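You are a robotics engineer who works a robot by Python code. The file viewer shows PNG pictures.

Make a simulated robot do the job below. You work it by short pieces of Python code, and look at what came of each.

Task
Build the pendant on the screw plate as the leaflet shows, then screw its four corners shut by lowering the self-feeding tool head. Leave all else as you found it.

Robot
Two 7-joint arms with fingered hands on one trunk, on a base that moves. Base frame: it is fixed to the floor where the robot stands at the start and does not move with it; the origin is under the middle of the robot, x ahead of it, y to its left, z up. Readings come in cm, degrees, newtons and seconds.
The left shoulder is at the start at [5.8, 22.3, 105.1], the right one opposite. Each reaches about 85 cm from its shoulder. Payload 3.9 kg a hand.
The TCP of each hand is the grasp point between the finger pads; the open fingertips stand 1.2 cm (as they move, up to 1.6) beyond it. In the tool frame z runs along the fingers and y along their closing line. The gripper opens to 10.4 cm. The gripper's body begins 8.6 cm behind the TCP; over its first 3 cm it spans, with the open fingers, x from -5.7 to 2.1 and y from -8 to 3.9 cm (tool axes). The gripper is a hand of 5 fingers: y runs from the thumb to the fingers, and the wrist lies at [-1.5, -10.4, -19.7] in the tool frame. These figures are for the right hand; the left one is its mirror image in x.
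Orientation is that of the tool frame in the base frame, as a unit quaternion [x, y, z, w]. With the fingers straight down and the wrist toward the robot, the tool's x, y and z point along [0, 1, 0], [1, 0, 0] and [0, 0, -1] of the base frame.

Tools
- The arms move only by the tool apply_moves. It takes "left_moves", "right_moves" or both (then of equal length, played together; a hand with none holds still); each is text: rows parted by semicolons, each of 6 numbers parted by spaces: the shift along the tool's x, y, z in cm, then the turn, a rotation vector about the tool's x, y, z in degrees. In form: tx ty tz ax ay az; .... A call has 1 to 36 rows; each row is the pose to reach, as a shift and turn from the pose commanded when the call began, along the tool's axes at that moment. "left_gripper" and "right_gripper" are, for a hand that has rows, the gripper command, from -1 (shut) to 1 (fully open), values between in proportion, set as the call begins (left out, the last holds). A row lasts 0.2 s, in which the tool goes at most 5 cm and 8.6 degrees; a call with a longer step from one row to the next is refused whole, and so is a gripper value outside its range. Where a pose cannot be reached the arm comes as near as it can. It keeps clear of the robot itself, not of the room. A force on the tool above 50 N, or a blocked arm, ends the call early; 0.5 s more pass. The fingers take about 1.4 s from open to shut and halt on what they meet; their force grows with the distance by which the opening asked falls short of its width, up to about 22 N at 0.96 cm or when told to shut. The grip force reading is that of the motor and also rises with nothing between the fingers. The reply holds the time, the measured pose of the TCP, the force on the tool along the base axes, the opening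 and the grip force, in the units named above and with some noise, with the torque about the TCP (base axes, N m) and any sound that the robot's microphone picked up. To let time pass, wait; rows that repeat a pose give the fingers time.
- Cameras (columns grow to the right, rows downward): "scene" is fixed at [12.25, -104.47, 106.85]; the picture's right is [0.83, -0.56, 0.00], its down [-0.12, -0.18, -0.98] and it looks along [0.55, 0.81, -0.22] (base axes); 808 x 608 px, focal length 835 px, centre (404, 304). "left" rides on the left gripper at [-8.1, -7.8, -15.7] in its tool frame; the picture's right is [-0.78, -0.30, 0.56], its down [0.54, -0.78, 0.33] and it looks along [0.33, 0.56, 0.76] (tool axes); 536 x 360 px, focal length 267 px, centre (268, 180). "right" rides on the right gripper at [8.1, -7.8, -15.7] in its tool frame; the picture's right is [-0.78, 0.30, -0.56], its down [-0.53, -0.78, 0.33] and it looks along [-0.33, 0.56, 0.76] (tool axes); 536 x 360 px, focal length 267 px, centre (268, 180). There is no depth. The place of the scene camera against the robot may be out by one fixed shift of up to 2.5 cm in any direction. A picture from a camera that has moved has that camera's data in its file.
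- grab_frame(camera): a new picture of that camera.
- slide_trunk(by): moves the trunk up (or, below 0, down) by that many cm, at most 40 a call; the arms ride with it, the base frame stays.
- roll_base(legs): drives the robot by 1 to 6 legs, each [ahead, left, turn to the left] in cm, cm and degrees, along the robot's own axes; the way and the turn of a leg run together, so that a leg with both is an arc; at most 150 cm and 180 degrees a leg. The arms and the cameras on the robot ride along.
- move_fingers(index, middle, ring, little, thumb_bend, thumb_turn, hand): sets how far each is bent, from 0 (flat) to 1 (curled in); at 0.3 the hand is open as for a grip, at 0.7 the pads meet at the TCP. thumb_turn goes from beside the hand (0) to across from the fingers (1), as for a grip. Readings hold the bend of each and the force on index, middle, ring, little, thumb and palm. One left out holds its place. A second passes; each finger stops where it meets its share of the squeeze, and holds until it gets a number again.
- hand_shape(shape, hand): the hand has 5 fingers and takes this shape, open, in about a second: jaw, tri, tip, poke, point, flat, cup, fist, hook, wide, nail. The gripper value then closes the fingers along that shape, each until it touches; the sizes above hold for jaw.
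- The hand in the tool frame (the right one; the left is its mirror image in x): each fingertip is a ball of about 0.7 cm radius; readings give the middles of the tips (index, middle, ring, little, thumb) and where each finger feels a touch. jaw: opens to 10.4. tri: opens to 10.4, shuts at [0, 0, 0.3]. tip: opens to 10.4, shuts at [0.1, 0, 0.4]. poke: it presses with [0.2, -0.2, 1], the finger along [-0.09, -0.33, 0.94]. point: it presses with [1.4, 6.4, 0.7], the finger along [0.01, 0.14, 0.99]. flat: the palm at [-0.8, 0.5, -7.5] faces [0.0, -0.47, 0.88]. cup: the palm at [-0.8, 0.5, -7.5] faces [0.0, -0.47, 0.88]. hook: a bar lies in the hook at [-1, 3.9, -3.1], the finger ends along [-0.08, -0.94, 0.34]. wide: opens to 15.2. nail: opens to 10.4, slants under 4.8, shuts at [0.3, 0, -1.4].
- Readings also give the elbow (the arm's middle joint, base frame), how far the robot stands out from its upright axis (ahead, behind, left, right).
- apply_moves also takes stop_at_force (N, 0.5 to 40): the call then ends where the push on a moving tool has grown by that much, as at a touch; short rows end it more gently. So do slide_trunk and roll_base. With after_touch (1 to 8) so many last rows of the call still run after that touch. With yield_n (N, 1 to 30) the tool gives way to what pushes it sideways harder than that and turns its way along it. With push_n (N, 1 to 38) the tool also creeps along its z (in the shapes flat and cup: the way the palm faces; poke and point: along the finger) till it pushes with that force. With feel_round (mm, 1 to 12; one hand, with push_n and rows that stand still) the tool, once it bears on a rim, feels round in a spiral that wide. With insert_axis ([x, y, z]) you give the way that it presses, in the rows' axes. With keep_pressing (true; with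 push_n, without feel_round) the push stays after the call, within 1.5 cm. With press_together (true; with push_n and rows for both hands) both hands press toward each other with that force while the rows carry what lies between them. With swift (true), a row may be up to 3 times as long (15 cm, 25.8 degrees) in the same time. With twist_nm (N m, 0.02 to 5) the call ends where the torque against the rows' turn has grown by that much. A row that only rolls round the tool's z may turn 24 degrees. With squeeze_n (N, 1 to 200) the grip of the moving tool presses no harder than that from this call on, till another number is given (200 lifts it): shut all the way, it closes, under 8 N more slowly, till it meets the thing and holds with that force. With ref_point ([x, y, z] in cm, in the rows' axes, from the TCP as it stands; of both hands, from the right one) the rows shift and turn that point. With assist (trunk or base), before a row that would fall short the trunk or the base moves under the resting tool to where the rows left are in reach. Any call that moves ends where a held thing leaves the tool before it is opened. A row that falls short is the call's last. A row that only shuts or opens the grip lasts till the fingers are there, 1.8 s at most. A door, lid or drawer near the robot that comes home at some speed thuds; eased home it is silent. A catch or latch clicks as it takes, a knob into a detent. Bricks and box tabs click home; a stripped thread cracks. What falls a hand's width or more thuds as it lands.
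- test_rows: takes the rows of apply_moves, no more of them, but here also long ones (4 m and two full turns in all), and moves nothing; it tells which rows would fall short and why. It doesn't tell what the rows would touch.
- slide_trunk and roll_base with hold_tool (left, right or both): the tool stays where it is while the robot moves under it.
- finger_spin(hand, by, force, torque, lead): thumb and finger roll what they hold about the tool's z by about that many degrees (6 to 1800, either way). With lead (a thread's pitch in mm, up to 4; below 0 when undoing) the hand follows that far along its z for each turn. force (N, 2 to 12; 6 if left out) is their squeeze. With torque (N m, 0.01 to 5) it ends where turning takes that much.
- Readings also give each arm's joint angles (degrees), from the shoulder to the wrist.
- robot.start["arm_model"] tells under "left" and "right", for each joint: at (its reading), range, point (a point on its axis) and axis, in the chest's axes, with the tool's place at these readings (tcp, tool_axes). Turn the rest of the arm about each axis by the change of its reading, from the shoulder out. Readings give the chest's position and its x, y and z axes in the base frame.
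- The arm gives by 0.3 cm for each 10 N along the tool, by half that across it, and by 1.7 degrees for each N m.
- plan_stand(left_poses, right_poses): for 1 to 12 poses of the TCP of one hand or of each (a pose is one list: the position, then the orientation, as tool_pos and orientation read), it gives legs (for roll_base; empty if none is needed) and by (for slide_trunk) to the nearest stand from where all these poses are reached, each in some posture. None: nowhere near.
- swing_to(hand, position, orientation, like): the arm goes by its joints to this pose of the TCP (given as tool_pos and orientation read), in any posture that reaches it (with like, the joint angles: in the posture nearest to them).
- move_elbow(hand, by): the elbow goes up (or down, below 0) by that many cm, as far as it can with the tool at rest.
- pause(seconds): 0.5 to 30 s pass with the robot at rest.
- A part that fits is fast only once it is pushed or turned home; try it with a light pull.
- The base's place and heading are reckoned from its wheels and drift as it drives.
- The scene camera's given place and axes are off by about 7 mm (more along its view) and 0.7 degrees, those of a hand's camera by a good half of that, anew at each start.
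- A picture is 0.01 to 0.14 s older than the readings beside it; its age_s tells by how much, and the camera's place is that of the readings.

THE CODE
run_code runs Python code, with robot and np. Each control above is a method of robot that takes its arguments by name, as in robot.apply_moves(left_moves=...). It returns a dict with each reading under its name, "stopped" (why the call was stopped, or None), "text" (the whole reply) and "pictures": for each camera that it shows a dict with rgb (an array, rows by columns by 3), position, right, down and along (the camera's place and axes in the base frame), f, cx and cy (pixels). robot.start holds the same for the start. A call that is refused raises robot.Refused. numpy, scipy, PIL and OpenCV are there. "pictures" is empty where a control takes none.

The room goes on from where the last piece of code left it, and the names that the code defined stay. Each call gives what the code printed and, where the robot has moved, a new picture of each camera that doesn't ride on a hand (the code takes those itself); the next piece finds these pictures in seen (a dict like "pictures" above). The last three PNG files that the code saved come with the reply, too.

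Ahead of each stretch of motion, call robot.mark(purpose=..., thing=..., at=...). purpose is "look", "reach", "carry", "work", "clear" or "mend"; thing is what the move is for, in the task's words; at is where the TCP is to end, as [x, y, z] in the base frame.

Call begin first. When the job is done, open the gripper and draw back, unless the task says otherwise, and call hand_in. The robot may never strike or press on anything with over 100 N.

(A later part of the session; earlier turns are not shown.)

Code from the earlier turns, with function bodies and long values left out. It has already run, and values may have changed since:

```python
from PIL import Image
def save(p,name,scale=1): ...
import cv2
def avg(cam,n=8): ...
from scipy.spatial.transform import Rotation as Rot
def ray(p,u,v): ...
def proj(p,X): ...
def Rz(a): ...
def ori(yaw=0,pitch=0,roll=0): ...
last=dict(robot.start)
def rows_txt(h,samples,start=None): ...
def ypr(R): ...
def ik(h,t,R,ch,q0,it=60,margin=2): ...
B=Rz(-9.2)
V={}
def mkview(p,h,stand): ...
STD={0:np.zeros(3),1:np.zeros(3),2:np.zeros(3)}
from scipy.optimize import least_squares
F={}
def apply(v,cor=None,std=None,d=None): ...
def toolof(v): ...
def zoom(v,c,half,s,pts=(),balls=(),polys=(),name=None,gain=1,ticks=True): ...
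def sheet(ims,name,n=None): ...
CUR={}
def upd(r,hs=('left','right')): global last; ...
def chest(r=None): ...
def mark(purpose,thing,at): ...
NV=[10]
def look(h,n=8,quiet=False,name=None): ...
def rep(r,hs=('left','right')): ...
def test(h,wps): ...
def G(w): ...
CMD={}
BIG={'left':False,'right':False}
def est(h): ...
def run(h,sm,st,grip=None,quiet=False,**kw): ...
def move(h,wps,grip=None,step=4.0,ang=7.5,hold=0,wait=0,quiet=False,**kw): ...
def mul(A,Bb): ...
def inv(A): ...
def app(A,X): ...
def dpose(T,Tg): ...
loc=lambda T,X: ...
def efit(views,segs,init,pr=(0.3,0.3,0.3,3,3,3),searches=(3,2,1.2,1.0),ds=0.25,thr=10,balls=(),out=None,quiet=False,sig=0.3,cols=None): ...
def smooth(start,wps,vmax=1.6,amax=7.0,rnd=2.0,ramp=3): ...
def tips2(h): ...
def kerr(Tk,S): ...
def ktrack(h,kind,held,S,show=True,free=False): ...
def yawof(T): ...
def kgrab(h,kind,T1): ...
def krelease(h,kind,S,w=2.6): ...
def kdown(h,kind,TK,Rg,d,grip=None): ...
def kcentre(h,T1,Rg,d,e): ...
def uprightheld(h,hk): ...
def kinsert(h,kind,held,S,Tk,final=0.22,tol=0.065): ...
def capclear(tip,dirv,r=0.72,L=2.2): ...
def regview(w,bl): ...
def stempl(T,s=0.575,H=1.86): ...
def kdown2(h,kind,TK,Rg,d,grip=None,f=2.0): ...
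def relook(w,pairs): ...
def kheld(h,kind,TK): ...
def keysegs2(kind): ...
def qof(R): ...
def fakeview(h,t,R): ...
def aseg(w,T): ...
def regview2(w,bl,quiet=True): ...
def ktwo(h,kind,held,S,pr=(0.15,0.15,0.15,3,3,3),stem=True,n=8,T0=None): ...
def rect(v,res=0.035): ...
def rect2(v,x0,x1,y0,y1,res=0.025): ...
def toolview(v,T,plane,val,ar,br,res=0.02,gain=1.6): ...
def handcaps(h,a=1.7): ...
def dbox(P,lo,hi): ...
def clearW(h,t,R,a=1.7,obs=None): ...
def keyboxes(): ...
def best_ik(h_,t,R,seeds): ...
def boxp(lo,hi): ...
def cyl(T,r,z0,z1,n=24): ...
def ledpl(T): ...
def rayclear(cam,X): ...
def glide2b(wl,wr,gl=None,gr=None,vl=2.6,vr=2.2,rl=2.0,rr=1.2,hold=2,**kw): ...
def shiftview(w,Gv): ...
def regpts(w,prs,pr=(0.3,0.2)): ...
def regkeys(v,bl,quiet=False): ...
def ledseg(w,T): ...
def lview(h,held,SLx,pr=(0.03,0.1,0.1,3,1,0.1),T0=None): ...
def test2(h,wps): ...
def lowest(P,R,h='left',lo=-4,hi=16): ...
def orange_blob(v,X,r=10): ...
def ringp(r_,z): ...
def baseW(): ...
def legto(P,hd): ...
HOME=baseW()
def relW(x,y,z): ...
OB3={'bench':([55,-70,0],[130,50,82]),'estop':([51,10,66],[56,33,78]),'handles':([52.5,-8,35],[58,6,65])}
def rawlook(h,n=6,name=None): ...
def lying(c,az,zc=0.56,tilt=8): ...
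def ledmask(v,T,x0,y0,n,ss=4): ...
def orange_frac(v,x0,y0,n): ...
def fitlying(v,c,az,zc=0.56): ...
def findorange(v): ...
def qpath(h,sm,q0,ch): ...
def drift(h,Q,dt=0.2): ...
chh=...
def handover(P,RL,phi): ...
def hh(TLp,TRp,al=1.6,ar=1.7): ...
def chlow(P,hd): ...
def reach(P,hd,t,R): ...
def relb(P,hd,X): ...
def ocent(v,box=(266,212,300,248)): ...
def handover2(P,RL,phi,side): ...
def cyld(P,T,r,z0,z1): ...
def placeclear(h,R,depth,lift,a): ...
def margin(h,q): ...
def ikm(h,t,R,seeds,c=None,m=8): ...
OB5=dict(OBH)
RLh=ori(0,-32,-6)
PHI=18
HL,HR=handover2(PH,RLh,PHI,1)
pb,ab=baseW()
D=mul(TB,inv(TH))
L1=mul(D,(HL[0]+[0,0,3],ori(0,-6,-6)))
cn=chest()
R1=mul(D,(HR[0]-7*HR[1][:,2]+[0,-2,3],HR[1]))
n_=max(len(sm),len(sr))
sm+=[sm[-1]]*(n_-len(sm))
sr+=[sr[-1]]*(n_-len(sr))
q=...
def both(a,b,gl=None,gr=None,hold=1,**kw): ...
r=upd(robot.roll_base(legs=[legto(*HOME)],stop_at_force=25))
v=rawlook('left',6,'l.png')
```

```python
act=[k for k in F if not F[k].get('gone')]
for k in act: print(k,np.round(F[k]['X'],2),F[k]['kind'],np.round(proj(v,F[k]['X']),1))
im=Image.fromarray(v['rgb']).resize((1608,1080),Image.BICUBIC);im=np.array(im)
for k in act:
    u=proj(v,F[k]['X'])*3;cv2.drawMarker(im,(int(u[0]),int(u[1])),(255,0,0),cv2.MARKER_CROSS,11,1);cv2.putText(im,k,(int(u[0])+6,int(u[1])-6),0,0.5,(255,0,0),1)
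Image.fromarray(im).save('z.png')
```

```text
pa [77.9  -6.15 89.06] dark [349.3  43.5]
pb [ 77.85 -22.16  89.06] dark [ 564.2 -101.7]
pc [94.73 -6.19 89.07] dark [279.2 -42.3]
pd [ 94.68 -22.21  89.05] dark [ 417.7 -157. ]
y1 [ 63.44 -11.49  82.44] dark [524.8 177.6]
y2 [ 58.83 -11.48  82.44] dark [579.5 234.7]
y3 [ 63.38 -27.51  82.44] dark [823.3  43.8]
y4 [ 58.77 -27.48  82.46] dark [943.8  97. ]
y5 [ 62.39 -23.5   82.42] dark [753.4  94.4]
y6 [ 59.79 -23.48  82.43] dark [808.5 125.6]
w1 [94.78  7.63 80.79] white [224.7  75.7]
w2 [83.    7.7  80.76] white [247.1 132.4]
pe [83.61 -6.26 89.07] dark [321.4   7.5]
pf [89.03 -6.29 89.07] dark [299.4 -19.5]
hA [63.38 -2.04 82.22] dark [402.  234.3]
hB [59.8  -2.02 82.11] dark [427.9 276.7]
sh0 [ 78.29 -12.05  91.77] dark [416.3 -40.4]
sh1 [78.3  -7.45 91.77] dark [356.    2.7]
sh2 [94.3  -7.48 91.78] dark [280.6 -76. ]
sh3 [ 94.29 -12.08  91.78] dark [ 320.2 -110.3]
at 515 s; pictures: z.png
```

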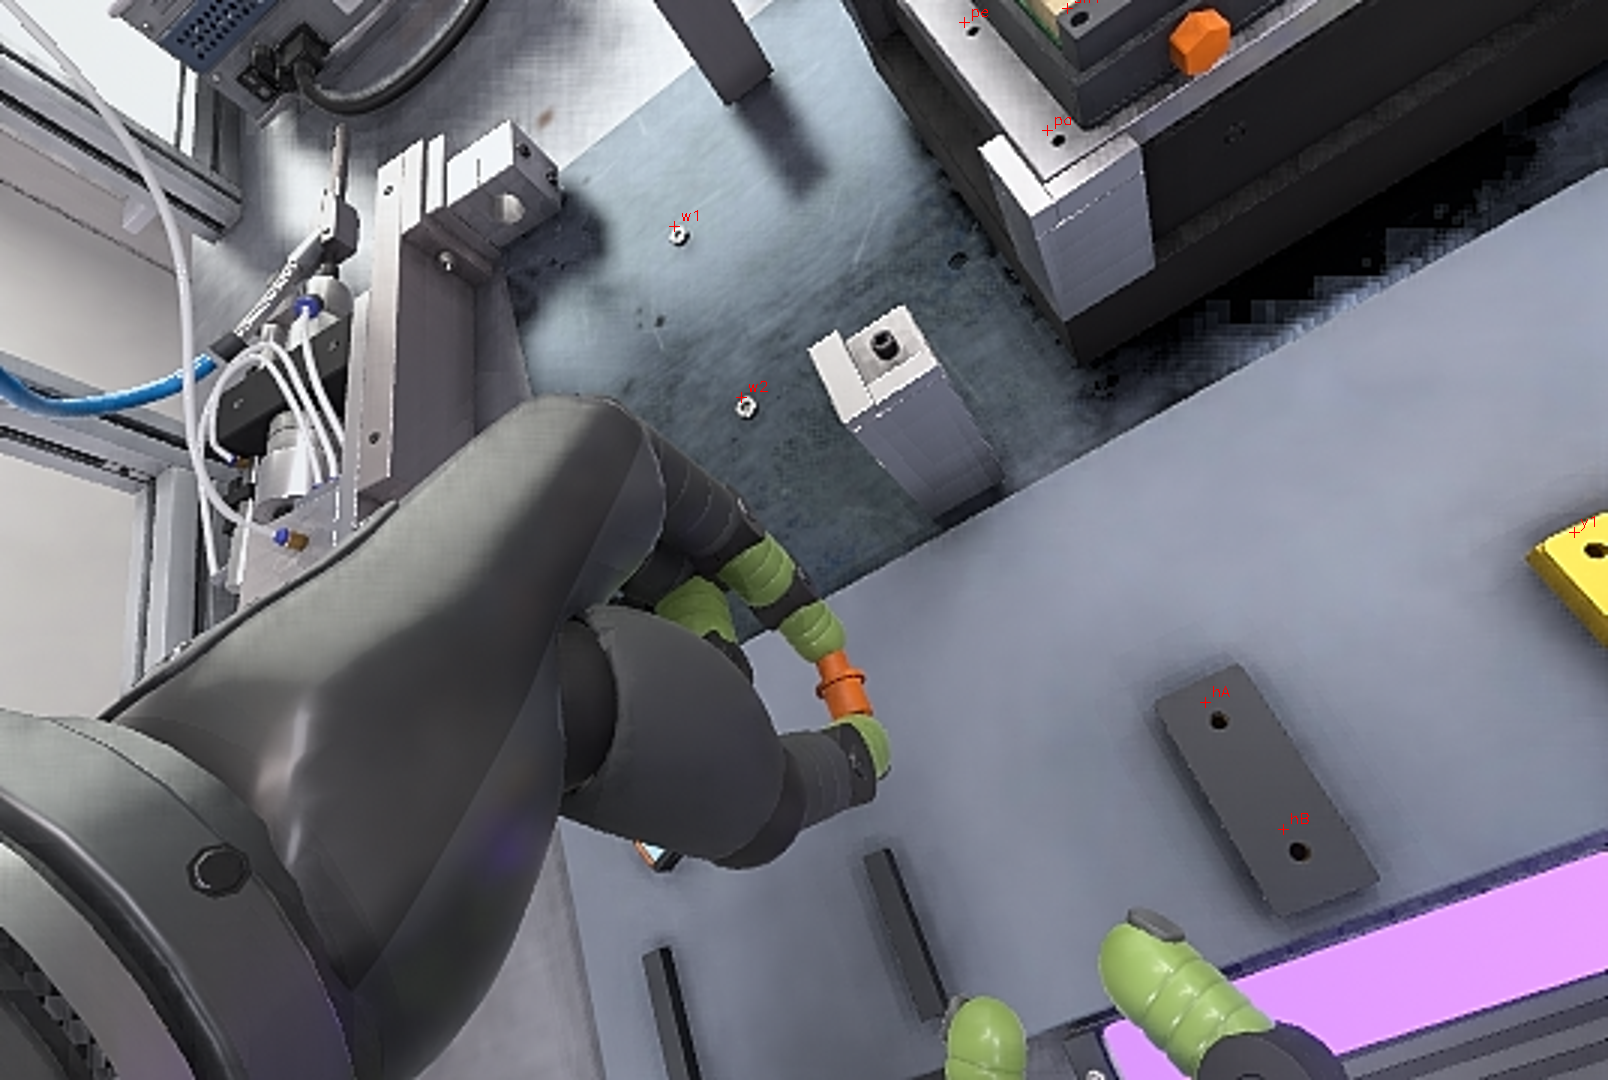

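```python
obs={'pa':(1058,140),'pe':(972,30),'sh1':(1079,17),'w1':(678,236),'w2':(746,407),'hA':(1218,720),'hB':(1299,851),'y1':(1595,550)}
STD[3]=np.zeros(3);v['stand']=3
def res(sd):
    STD[3]=sd+1e-9;apply(v);return np.ravel([proj(v,F[k]['X'])-(np.array(o)+0.5)/3 for k,o in obs.items()])
s=least_squares(res,np.zeros(3));print(s.x,np.round(res(s.x),1))
STAND=3
def offW(t,R):
    sd=STD[STAND];Z=Rz(sd[2]);o=np.array([70,-5,0.]);return Z@(t-o)+o+[sd[0],sd[1],0],Z@R
def rawpose(h,r=None):
    r=r or last
    return offW(B.T@np.array(r[h+'_tool_pos'],float),B.T@Rot.from_quat(r[h+'_orientation']).as_matrix())
def chest(r=None):
    r=r or last
    return offW(B.T@np.array(r['chest position']),B.T@np.array(r['chest axes']).T)
def rawlook(h,n=6,name=None):
    p=avg(h,n);NV[0]+=1;k=h[0].upper()+str(NV[0]);v=apply(mkview(p,h,STAND));V[k]=v;v['k']=k;v['nomask']=True;v['tips']=np.array(last[h+'_fingertips']);v['t_raw']=rawpose(h);v['tool']=toolof(v);CUR[h]=v['tool']
    if name: save(v,name,2.5)
    return v
def mark(purpose,thing,at):
    sd=STD[STAND];o=np.array([70,-5,0.]);p=Rz(-sd[2])@(np.array(at,float)-o-[sd[0],sd[1],0])+o
    robot.mark(purpose=purpose,thing=thing,at=[round(float(x),1) for x in B@p])
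CUR.clear();CMD.clear();ch=chh=chest();print(chh)
w=look('left',n=8); print(rawpose('left')[0],CUR['left'][0])
```

```text
[ 0.56  0.05 -0.1 ] [ 0.   0.3  0.1  0.3  0.2  0.4 -0.4 -0.8 -0.3 -0.3  0.4  0.1  0.1 -0.2 -0.3 -0.1]
(array([ 25.06,  -7.86, 117.36]), array([[ 1.  , -0.01,  0.04],
       [ 0.01,  1.  ,  0.  ],
       [-0.04, -0.  ,  1.  ]]))
L317 n 7 med 0.2 d [-0.01 -0.03 -0.02 -0.   -0.07 -0.07] tool [66.82  5.61 89.55] [ 0.79 -5.76 -6.17] raw-tool [ 0.13  0.19 -0.12]
[66.95  5.8  89.43] [66.82  5.61 89.55]
at 515 s; pictures: none, as the robot has not moved
```

```python
PH=np.array([66.3,5,86.6]);HL,HR=handover2(PH,RLh,PHI,1)
sm=smooth(est('left'),[HL],0.5,1.6,1,4)
pre=(HR[0]-2.2*HR[1][:,2]+[0,0,-0.3],HR[1])
sr=smooth(est('right'),[pre],0.45,1.6,1,4);print(len(sm),len(sr))
n_=max(len(sm),len(sr));sm+=[sm[-1]]*(n_-len(sm));sr+=[sr[-1]]*(n_-len(sr))
print([hh(a,b,1.55,2.05)[0] for a,b in zip(sm,sr)])
print(clearW('right',*pre,2.05,OB5),clearW('right',*HR,2.05,OB5),clearW('left',*HL,2.05,OB5))
test('left',sm);test('right',sr)
```

```text
20 17
[3.37, 3.26, 3.1, 2.92, 2.74, 2.55, 2.35, 2.15, 1.95, 1.75, 1.56, 1.38, 1.23, 1.12, 1.08, 1.06, 0.96, 0.92, 0.9, 0.88]
{'post': (30.19, 1), 'lip': (30.19, 1), 'stand': (13.5, 1), 'bar': (27.98, 6), 'cover': (11.26, 7), 'mat': (4.68, 0), 'post2': (9.39, 1), 'holder': (5.06, 1), 'disp': (8.54, 0), 'pend': (15.55, 1), 'tool': (18.91, 0), 'strip': (4.4, 5), 'estop': (9.04, 0), 'panel': (5.44, 7), 'barA': (4.49, 0), 'leaf': (27.18, 6)} {'post': (29.46, 1), 'lip': (29.4, 6), 'stand': (11.73, 1), 'bar': (26.66, 6), 'cover': (9.49, 7), 'mat': (4.44, 0), 'post2': (7.27, 1), 'holder': (4.88, 1), 'disp': (7.83, 0), 'pend': (13.94, 1), 'tool': (18.84, 0), 'strip': (3.86, 7), 'estop': (9.21, 0), 'panel': (3.53, 7), 'barA': (4.29, 0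), 'leaf': (26.08, 6)} {'post': (28.99, 7), 'lip': (28.56, 7), 'stand': (9.27, 0), 'bar': (31.63, 0), 'cover': (15.71, 1), 'mat': (3.43, 0), 'post2': (2.24, 0), 'holder': (6.82, 0), 'disp': (6.94, 4), 'pend': (11.31, 0), 'tool': (16.82, 4), 'strip': (7.6, 1), 'estop': (13.06, 1), 'panel': (9.32, 1), 'barA': (5.88, 0), 'leaf': (28.56, 7)}
TEST every row is in reach
TEST every row is in reach
at 515 s; pictures: scene
```

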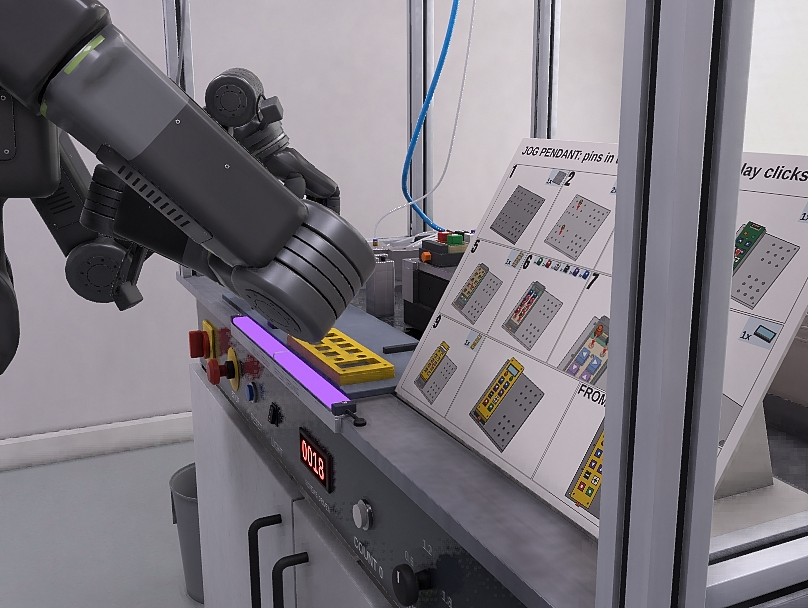

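```python
mark('reach','orange LED',HR[0])
r=both(sm,sr,gr=G(2.6),hold=2)
vl=look('left',n=8);vr=rawlook('right',8,'r.png');print(ocent(vl));save(vl,'l.png',2.5)
bl=[(p,0.68) for p in np.r_[tips2('left'),tips2('right')]]
Pl=tips2('left').mean(0)
sheet([zoom(w,proj(w,Pl),50,8,balls=bl,gain=1.4) for w in (vl,vr)],'z.png')
```

```text
left t=520.8 [66.45  5.04 86.84] ypr [ -0.08 -31.87  -5.84] F [-0.34  0.86  0.3 ] T [ 0.   -0.02 -0.01] w 1.59 g 2.6 ff [2.7, 0.1, 0.1, 0.0, 2.6, 0.0] q [41.9, 25.6, -37.7, 107.8, 47.9, -113.0, 51.5] elb [48.73 27.43 94.99]
right t=520.8 [63.18  5.09 86.91] ypr [ 92.99  -4.84 -75.93] F [ 0.33 -0.15 -0.8 ] T [-0.    0.01  0.02] w 2.44 g 0.0 ff [0.0, 0.0, 0.0, 0.1, 0.0, 0.1] q [48.4, 12.7, -100.4, 115.6, -30.9, -68.0, -3.8] elb [ 51.83 -35.5   94.62]
  >> left_mean force [0.28, -0.19, -0.08]
  >> left_touch [[0.0, 1.15, 0.38], None, None, None, [0.04, -0.94, 0.36]]
  >> right_mean force [-0.08, 0.05, 0.08]
L318 n 4 med 0.41 d [-0.09  0.01 -0.   -0.06  0.02 -0.1 ] tool [66.38  5.   86.92] [  0.07 -31.91  -5.9 ] raw-tool [ 0.07  0.04 -0.08]
[280.66 228.91 305.03]
at 521 s; pictures: scene, r.png, l.png, z.png
```

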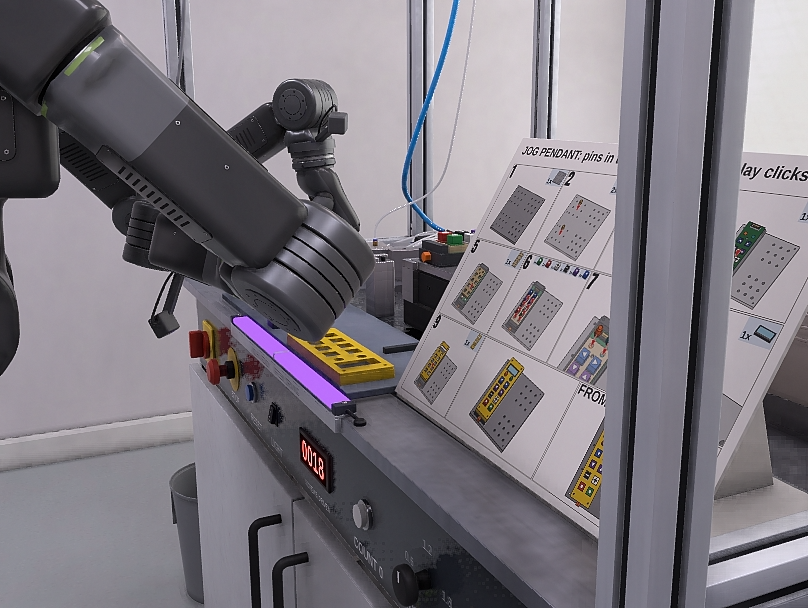

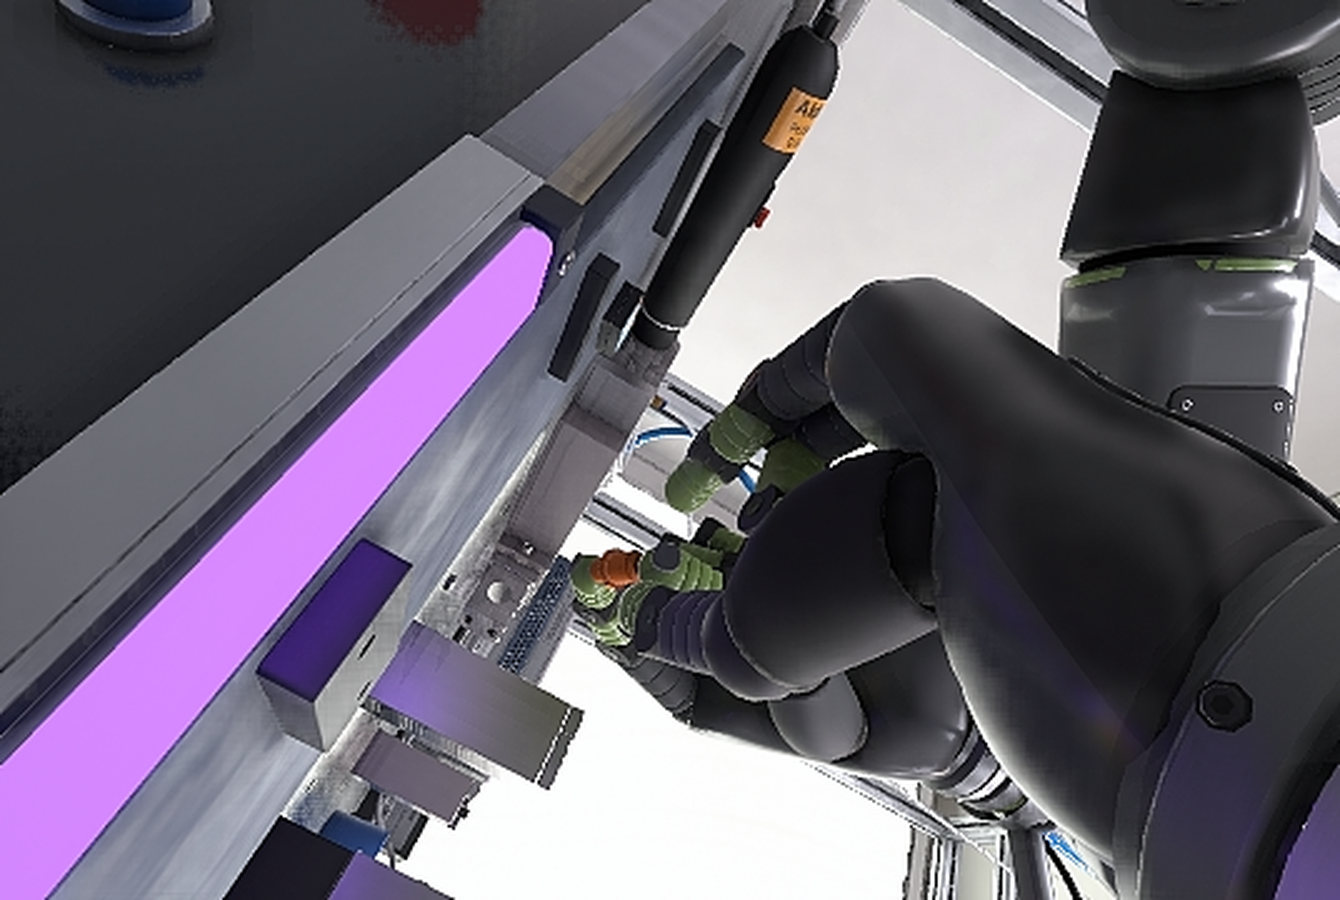

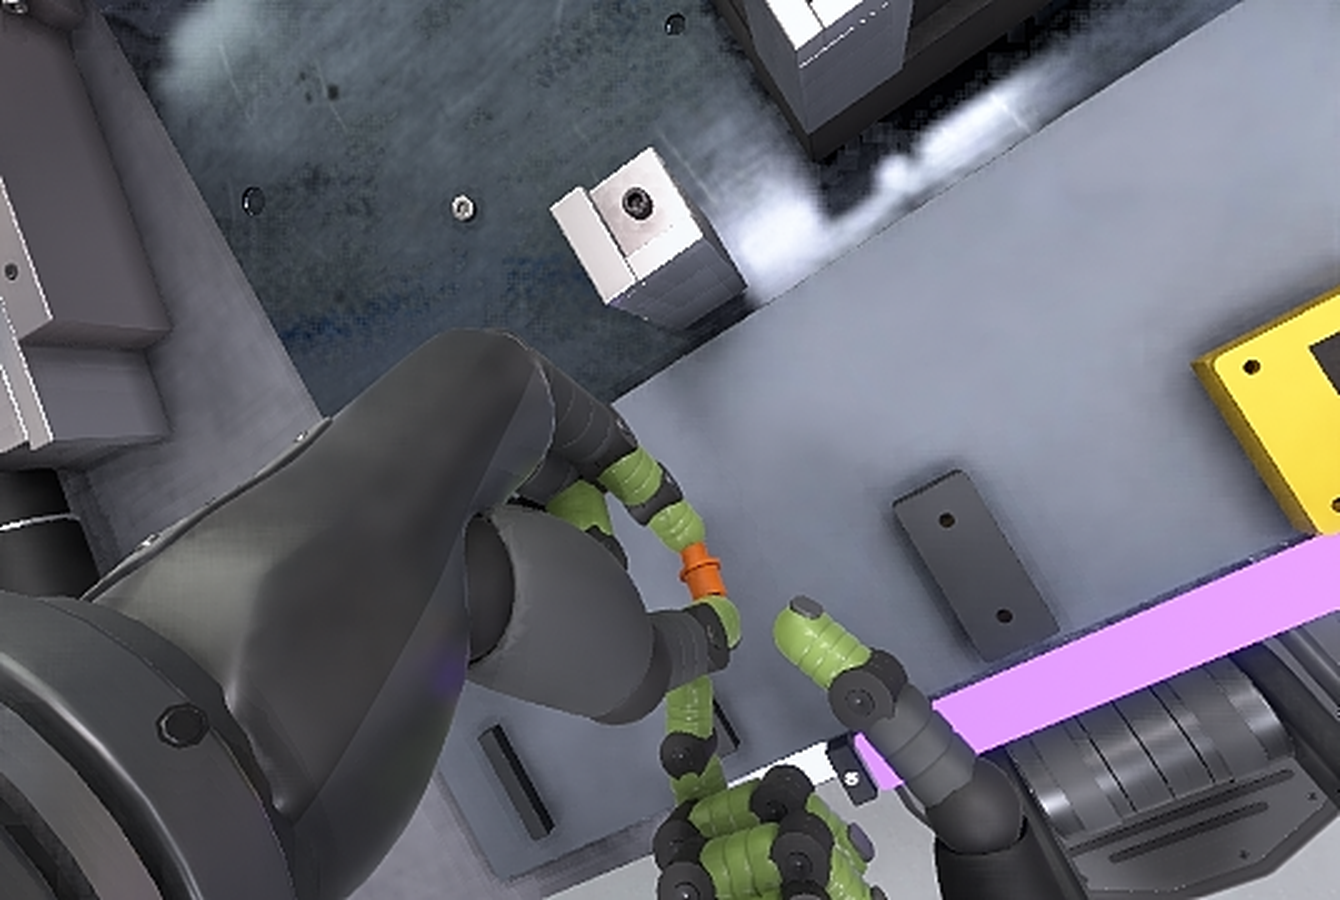

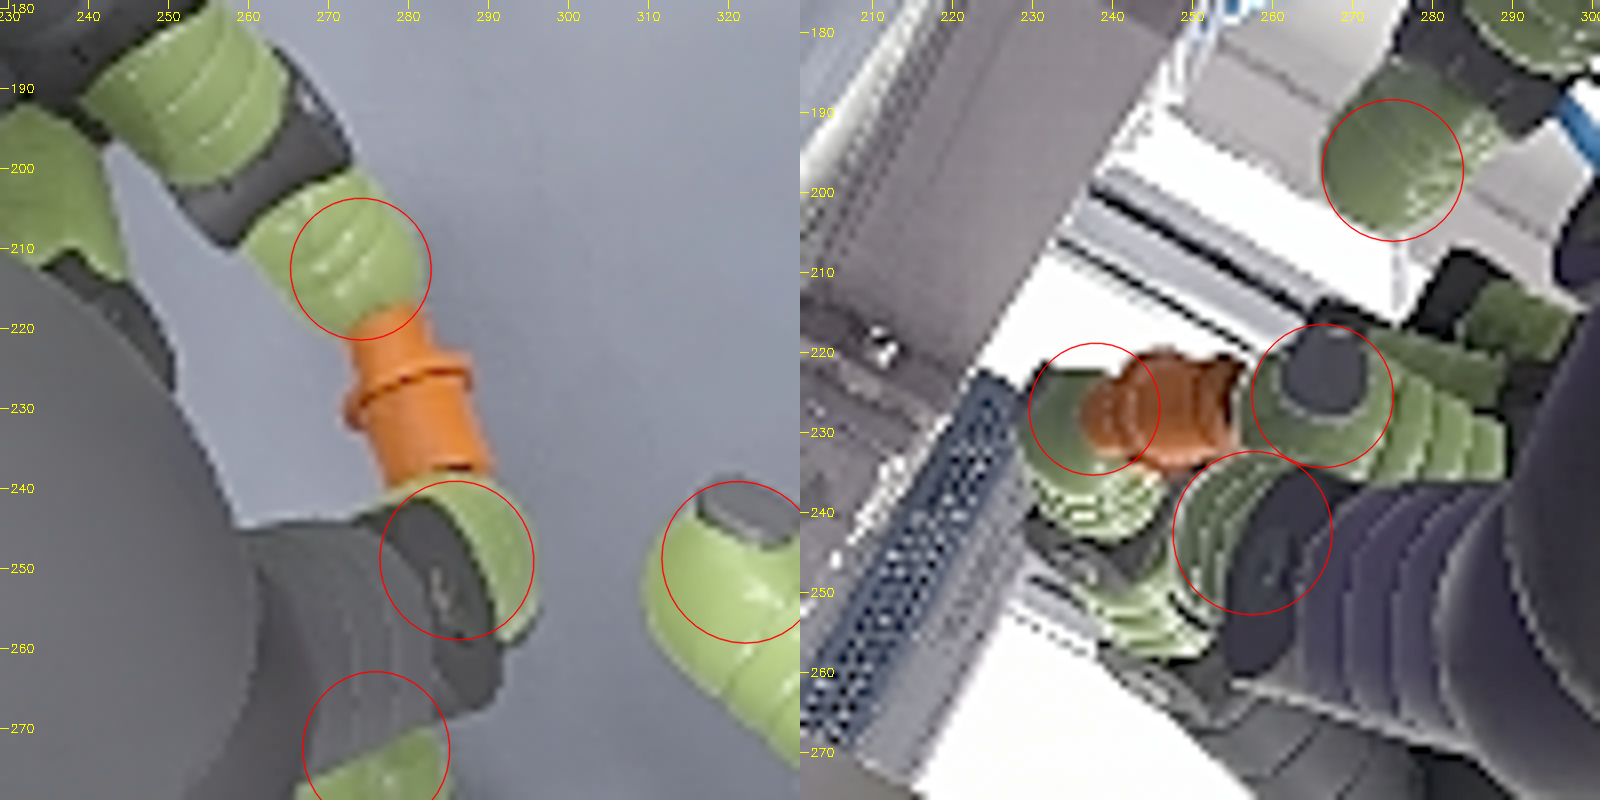

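```python
def shv(v,d):
    w=dict(v);w['position']=v['position']+d;w['tool']=(v['tool'][0]+d,v['tool'][1]);return w
tl_,tr_=tips2('left'),tips2('right')
# own-tip corrections from own camera (lateral only)
def snap(v,X,uv):
    o,d=ray(v,*uv);d=d/np.linalg.norm(d);return o+d*((X-o)@d)
tl2=np.array([snap(vl,tl_[0],(273.3,212.0)),snap(vl,tl_[1],(286.5,249.0))]);tr2=np.array([snap(vr,tr_[0],(274.5,196.8)),snap(vr,tr_[1],(257.8,243.0))])
def res(d): return np.r_[proj(vl,tr2[1]+d)-[319.6,251.4],proj(shv(vr,d),tl2[1])-[265.3,226.6],0.5*(proj(shv(vr,d),tl2[0])-[236.5,229.5]),d/0.3]
d=least_squares(res,np.zeros(3)).x;print(d,np.round(res(d),1))
vr2=shv(vr,d);CUR['right']=vr2['tool']
TLl=CUR['left'];RLED=np.stack([TLl[1][:,0],TLl[1][:,2],-TLl[1][:,1]],1);print(np.linalg.det(RLED))
T0=(app(TLl,[0,-0.9,0.6]),RLED)
bl=[(p,0.66) for p in np.r_[tl2,tr2+d]]
T=efit([vl,vr2],ledseg,T0,pr=(0.2,0.2,0.2,6,6,6),ds=0.08,searches=(2.5,1.5,1),balls=[(tl2[1],0.72),(tr2[1]+d,0.75)])
print('top in left',loc(TLl,T[0]),'end',loc(TLl,app(T,[0,0,-1.95])));print('cap in right',loc(CUR['right'],app(T,[0,0,-0.6])),CUR['right'][1].T@T[1][:,2])
sheet([zoom(w,proj(w,app(T,[0,0,-1])),25,16,balls=bl,polys=ledpl(T),gain=1.4) for w in (vl,vr2)],'z.png')
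```

```text
[-0.03  0.16  0.04] [ 0.4 -0.6 -0.5  0.6 -0.  -0.4 -0.1  0.5  0.1]
0.9999999999999989
efit d [-0.04 -0.03  0.06 -0.2  -6.38 -0.  ] [(35, 0.15), (28, 0.21)]
top in left [-0.03 -0.96  0.57] end [-0.06  0.98  0.36]
cap in right [-0.18 -0.23  2.5 ] [-0.2   0.01 -0.98]
at 521 s; pictures: z.png
```

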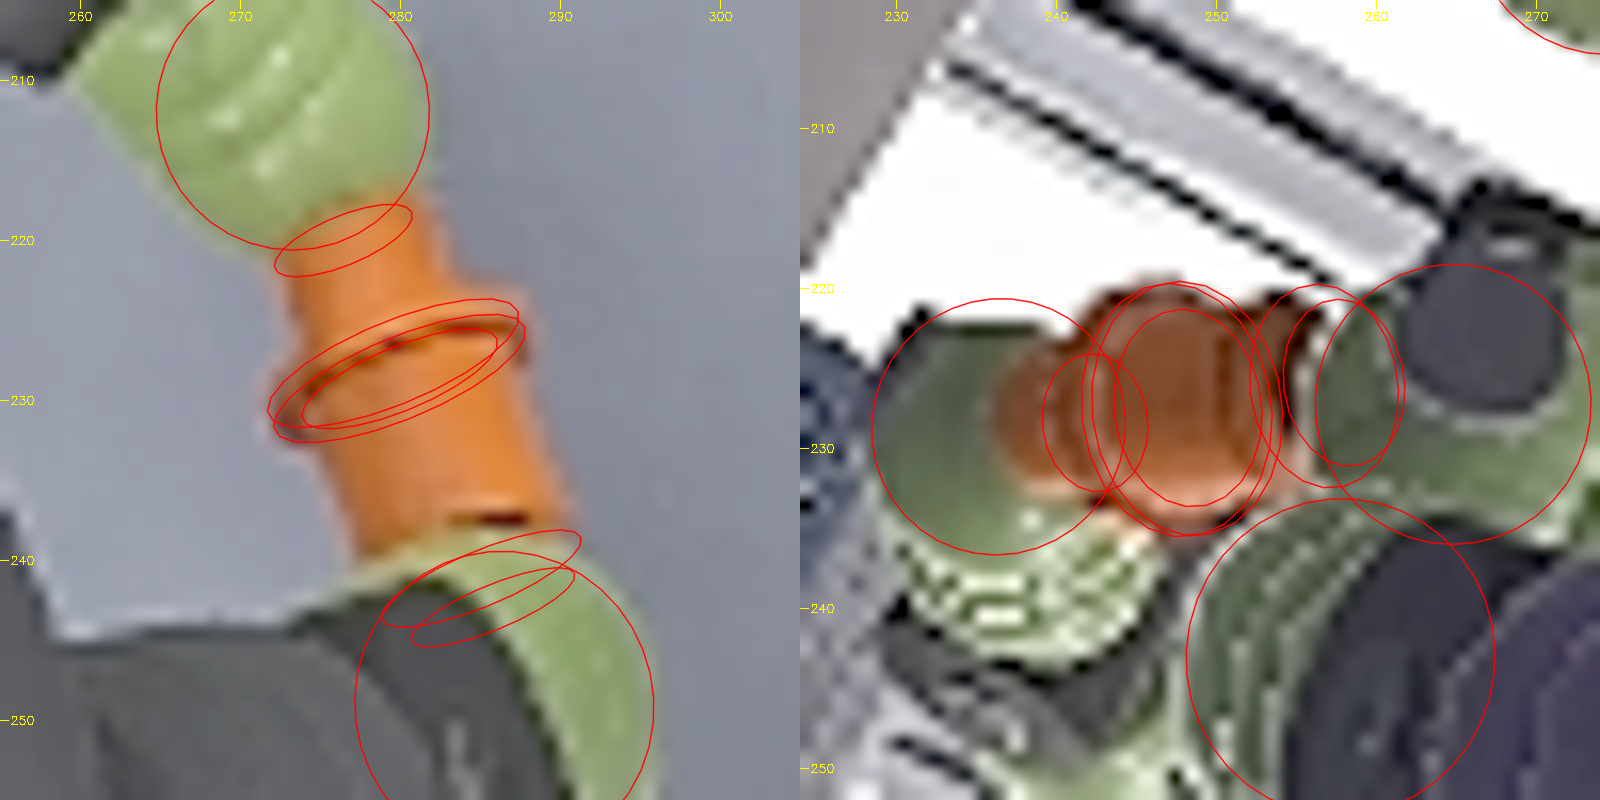

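```python
def fitpts(T0,obs,pr=(0.4,10)):
    def res(d):
        T=dpose(T0,d) if False else (T0[0]+d[:3],Rot.from_rotvec(d[3:],degrees=True).as_matrix()@T0[1])
        return np.r_[np.ravel([proj(w,app(T,X))-o for w,X,o in obs])/0.5,d/np.repeat(pr,3)]
    d=least_squares(res,np.zeros(6)).x;print(np.round(res(d)[:-6]*0.5,1))
    return (T0[0]+d[:3],Rot.from_rotvec(d[3:],degrees=True).as_matrix()@T0[1])
T=fitpts(T,[(vl,[0,0,-1.19],(279.9,227.3)),(vl,[0,0,-1.9],(276.9,218.8)),(vl,[0,0,-0.14],(284.3,239.6)),(vr2,[0,0,-1.9],(239.7,228.6)),(vr2,[0,0,-1.19],(246.8,227.7)),(vr2,[0,0,-0.14],(256.3,226.6))])
print('top in left',loc(TLl,T[0]),'end',loc(TLl,app(T,[0,0,-1.95])));print('cap in right',loc(CUR['right'],app(T,[0,0,-0.6])),CUR['right'][1].T@T[1][:,2])
print('tips in right',[loc(CUR['right'],p+d) for p in tr2],last['right_fingertips'][0],last['right_fingertips'][4]);print('left thumb in right',loc(CUR['right'],tl2[1]))
sheet([zoom(w,proj(w,app(T,[0,0,-1])),25,16,balls=bl,polys=ledpl(T),gain=1.4) for w in (vl,vr2)],'z.png')
```

```text
[ 0.1 -0.4  0.3 -0.2 -0.   0.2  0.6 -0.3 -0.2 -0.1  0.   0. ]
top in left [-0.04 -0.86  0.5 ] end [-0.11  1.09  0.47]
cap in right [-0.16 -0.25  2.6 ] [-0.3   0.03 -0.95]
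tips in right [array([-0.05,  1.86,  0.41]), array([ 0.02, -2.11,  0.33])] [-0.1, 1.84, 0.39] [0.04, -2.09, 0.33]
left thumb in right [-0.68 -0.23  1.5 ]
at 521 s; pictures: z.png
```

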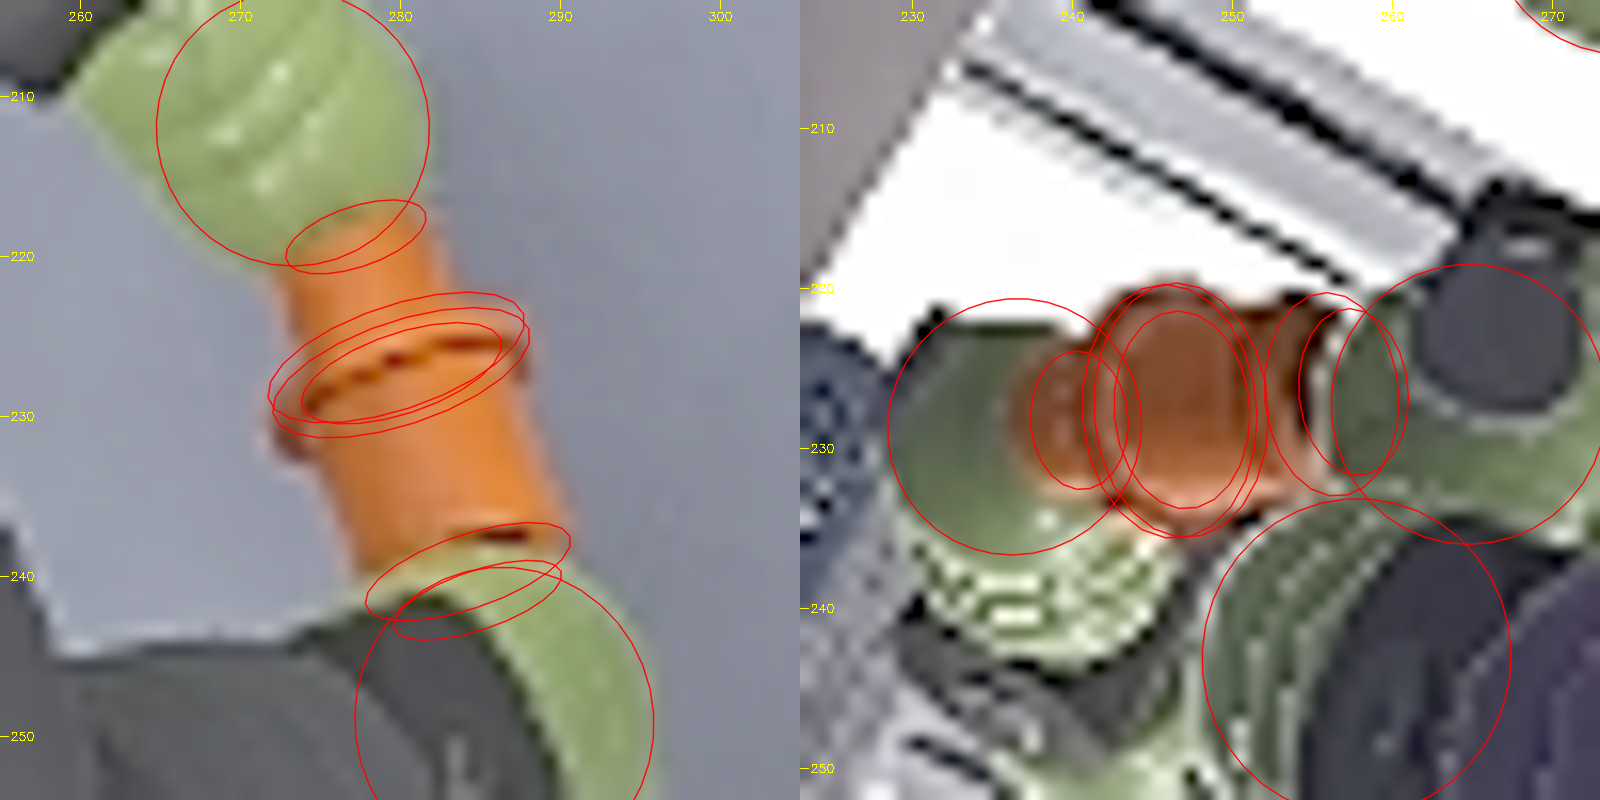

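```python
heldL=mul(inv(TLl),T)
tR,RR=CUR['right'];dlt=RR@(loc(CUR['right'],app(T,[0,0,-0.62]))-np.array([-0.02,-0.08,0.37]))
st=est('right');r=move('right',[(st[0]+dlt,st[1])],step=0.35,hold=2,grip=G(2.0));print(r.get('left_touch'),r.get('right_touch'),r['left_finger forces'])
vl=look('left',n=8);vr=rawlook('right',8);print(ocent(vl));T=mul(CUR['left'],heldL)
bl=[(p,0.66) for p in np.r_[tips2('left'),tips2('right')]]
sheet([zoom(w,proj(w,app(T,[0,0,-0.6])),40,10,balls=bl,polys=ledpl(T),gain=1.4) for w in (vl,vr)],'z.png')
print('cap in right',loc(CUR['right'],app(T,[0,0,-0.62])),r['right_fingertips'])
```

```text
right t=522.6 [65.41  5.02 86.56] ypr [ 92.99  -4.84 -75.93] F [ 0.48  0.18 -0.1 ] T [ 0.02 -0.02 -0.06] w 2.15 g 0.0 ff [0.0, 0.0, 0.1, 0.0, 0.1, 0.0] q [49.6, 13.4, -99.0, 112.8, -29.6, -64.2, -2.8] elb [ 52.45 -35.74  95.28]
  >> right_mean force [-0.35, 0.04, 0.05]
[[-0.02, 1.04, 0.43], None, None, None, [-0.06, -0.9, 0.39]] None [2.8, 0.1, 0.0, 0.1, 2.7, 0.0]
L320 n 4 med 0.37 d [-0.09  0.01  0.01 -0.05  0.01 -0.11] tool [66.39  5.   86.93] [  0.08 -31.91  -5.89] raw-tool [ 0.07  0.04 -0.1 ]
[280.57 228.92 304.31]
cap in right [-0.13 -0.18  0.28] [[0.03, 1.81, 0.4], [-0.87, -0.43, -4.75], [-2.5, -0.68, -5.52], [-3.77, -0.83, -6.26], [0.04, -1.79, 0.31]]
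at 523 s; pictures: scene, z.png
```

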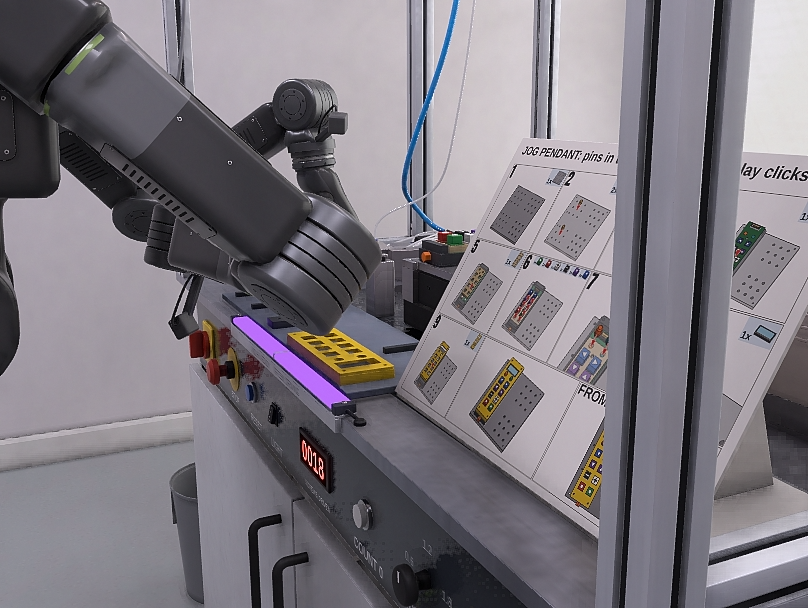

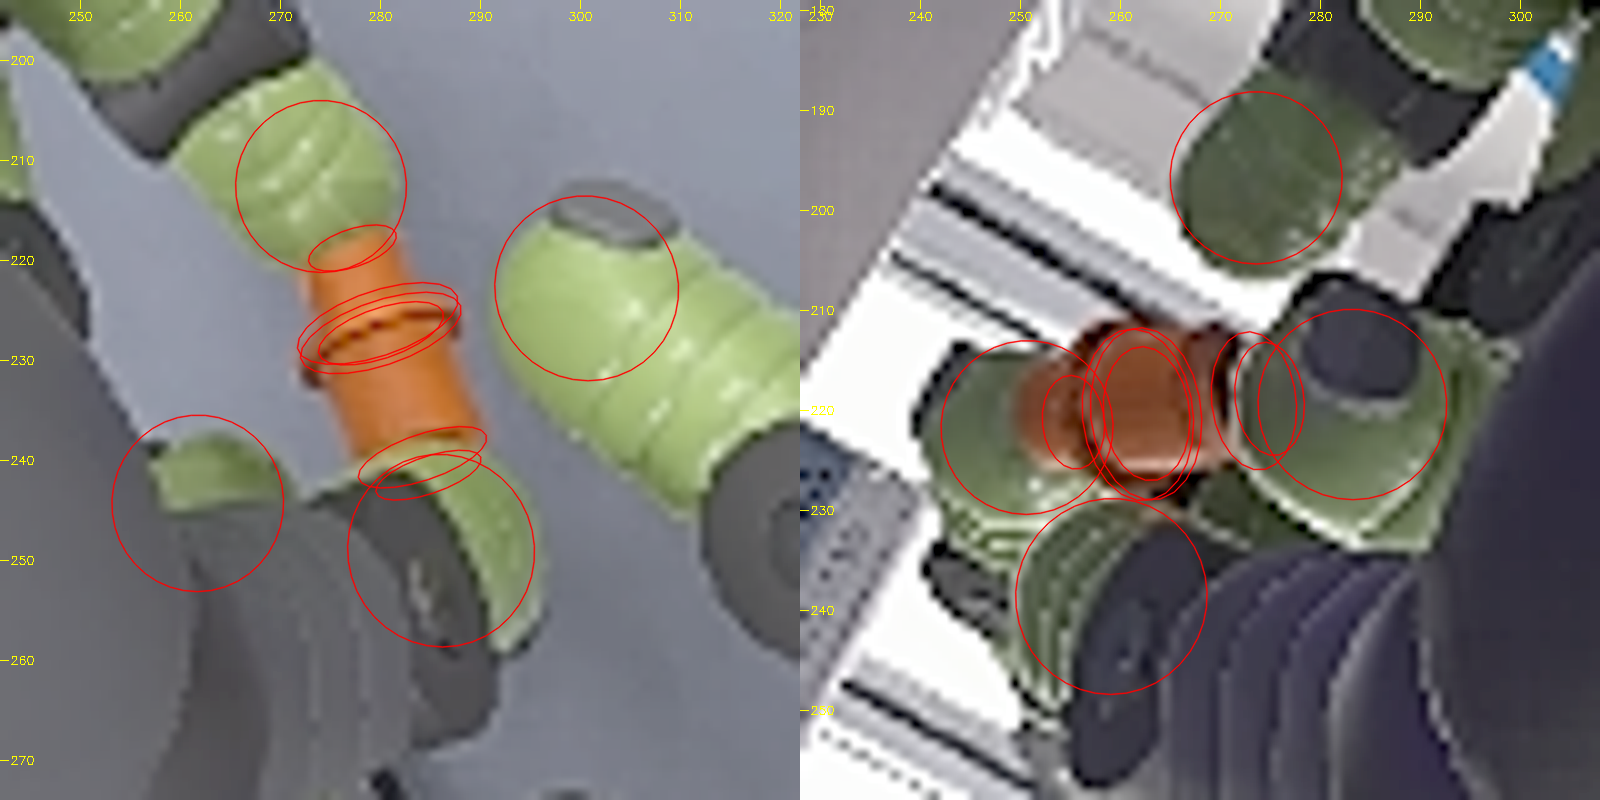

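```python
tl_,tr_=tips2('left'),tips2('right')
tl2=np.array([snap(vl,tl_[0],(273.3,212.0)),snap(vl,tl_[1],(286.5,249.0))]);tr2=np.array([snap(vr,tr_[0],(274.0,198.3)),snap(vr,tr_[1],(259.3,239.0))])
def res(d):
    w=shv(vr,d)
    return np.r_[proj(vl,tr2[1]+d)-[301.4,223.6],0.6*(proj(vl,tr2[0]+d)-[263.5,245.5]),proj(w,tl2[1])-[281.6,220.0],0.5*(proj(w,tl2[0])-[248.7,222]),proj(w,app(T,[0,0,-1.19]))-[260.7,219],proj(w,app(T,[0,0,-1.9]))-[253,220],proj(w,app(T,[0,0,-.14]))-[271,218.8],d/0.3]
d=least_squares(res,np.zeros(3)).x;print(d,np.round(res(d),1))
vr2=shv(vr,d);CUR['right']=vr2['tool']
print('cap in right',loc(CUR['right'],app(T,[0,0,-0.62])),[loc(CUR['right'],p+d) for p in tr2]);print('tips in LED',[loc(T,p+d) for p in tr2],loc(T,tr2.mean(0)+d))
```

```text
[-0.09 -0.02  0.13] [ 0.1  0.5 -0.6 -0.2 -0.4 -1.1  0.1 -0.4 -0.2  0.8  0.5  0.6  0.6 -0.4 -0.3 -0.1  0.4]
cap in right [-0.03 -0.15  0.4 ] [array([-0.05,  1.72,  0.42]), array([ 0.02, -1.81,  0.31])]
tips in LED [array([ 1.88, -0.03, -0.57]), array([-1.66,  0.08, -0.6 ])] [ 0.11  0.02 -0.58]
at 523 s; pictures: none, as the robot has not moved
```

```python
st=est('right');tg=(st[0]+st[1]@[0,-0.08,0.02],st[1])
r=run('right',[tg,tg],st,-1,squeeze_n=2.5);print(r['right_fingertips'],r.get('right_touch'),r.get('left_touch'),r['left_finger forces'],r['left_fingertips'])
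vl=look('left',n=8);vr=rawlook('right',8);print(ocent(vl))
sheet([zoom(w,proj(w,app(T,[0,0,-0.6])),40,10,gain=1.4) for w in (vl,vr)],'z.png')
```

```text
right t=524.2 [65.44  4.99 86.65] ypr [ 92.99  -4.84 -75.93] F [0.12 0.53 0.5 ] T [-0.01 -0.    0.03] w 0.69 g 2.6 ff [3.2, 0.0, 0.0, 0.0, 2.2, 0.0] q [49.6, 13.6, -99.0, 112.9, -29.7, -64.1, -2.8] elb [ 52.11 -35.89  95.14]
  >> right_touch [[0.09, 0.53, 0.51], None, None, None, [0.04, -0.58, 0.18]]
[[0.08, 1.01, 0.48], [-0.92, -0.32, -5.05], [-2.45, -0.67, -5.97], [-3.74, -0.86, -6.54], [0.03, -1.18, 0.22]] [[0.09, 0.53, 0.51], None, None, None, [0.04, -0.58, 0.18]] [[-0.01, 1.15, 0.41], None, None, None, [-0.02, -0.95, 0.37]] [2.8, 0.1, 0.1, 0.0, 2.6, 0.0] [[-0.07, 1.58, 0.4], [0.86, -0.4, -5.17], [2.52, -0.58, -6.03], [3.72, -0.75, -6.43], [-0.01, -1.46, 0.32]]
L322 n 4 med 0.26 d [-0.08  0.   -0.01 -0.05  0.02 -0.09] tool [66.39  4.97 86.9 ] [  0.04 -31.91  -5.93] raw-tool [ 0.07  0.04 -0.07]
[280.1  228.04 251.35]
at 524 s; pictures: scene, z.png
```

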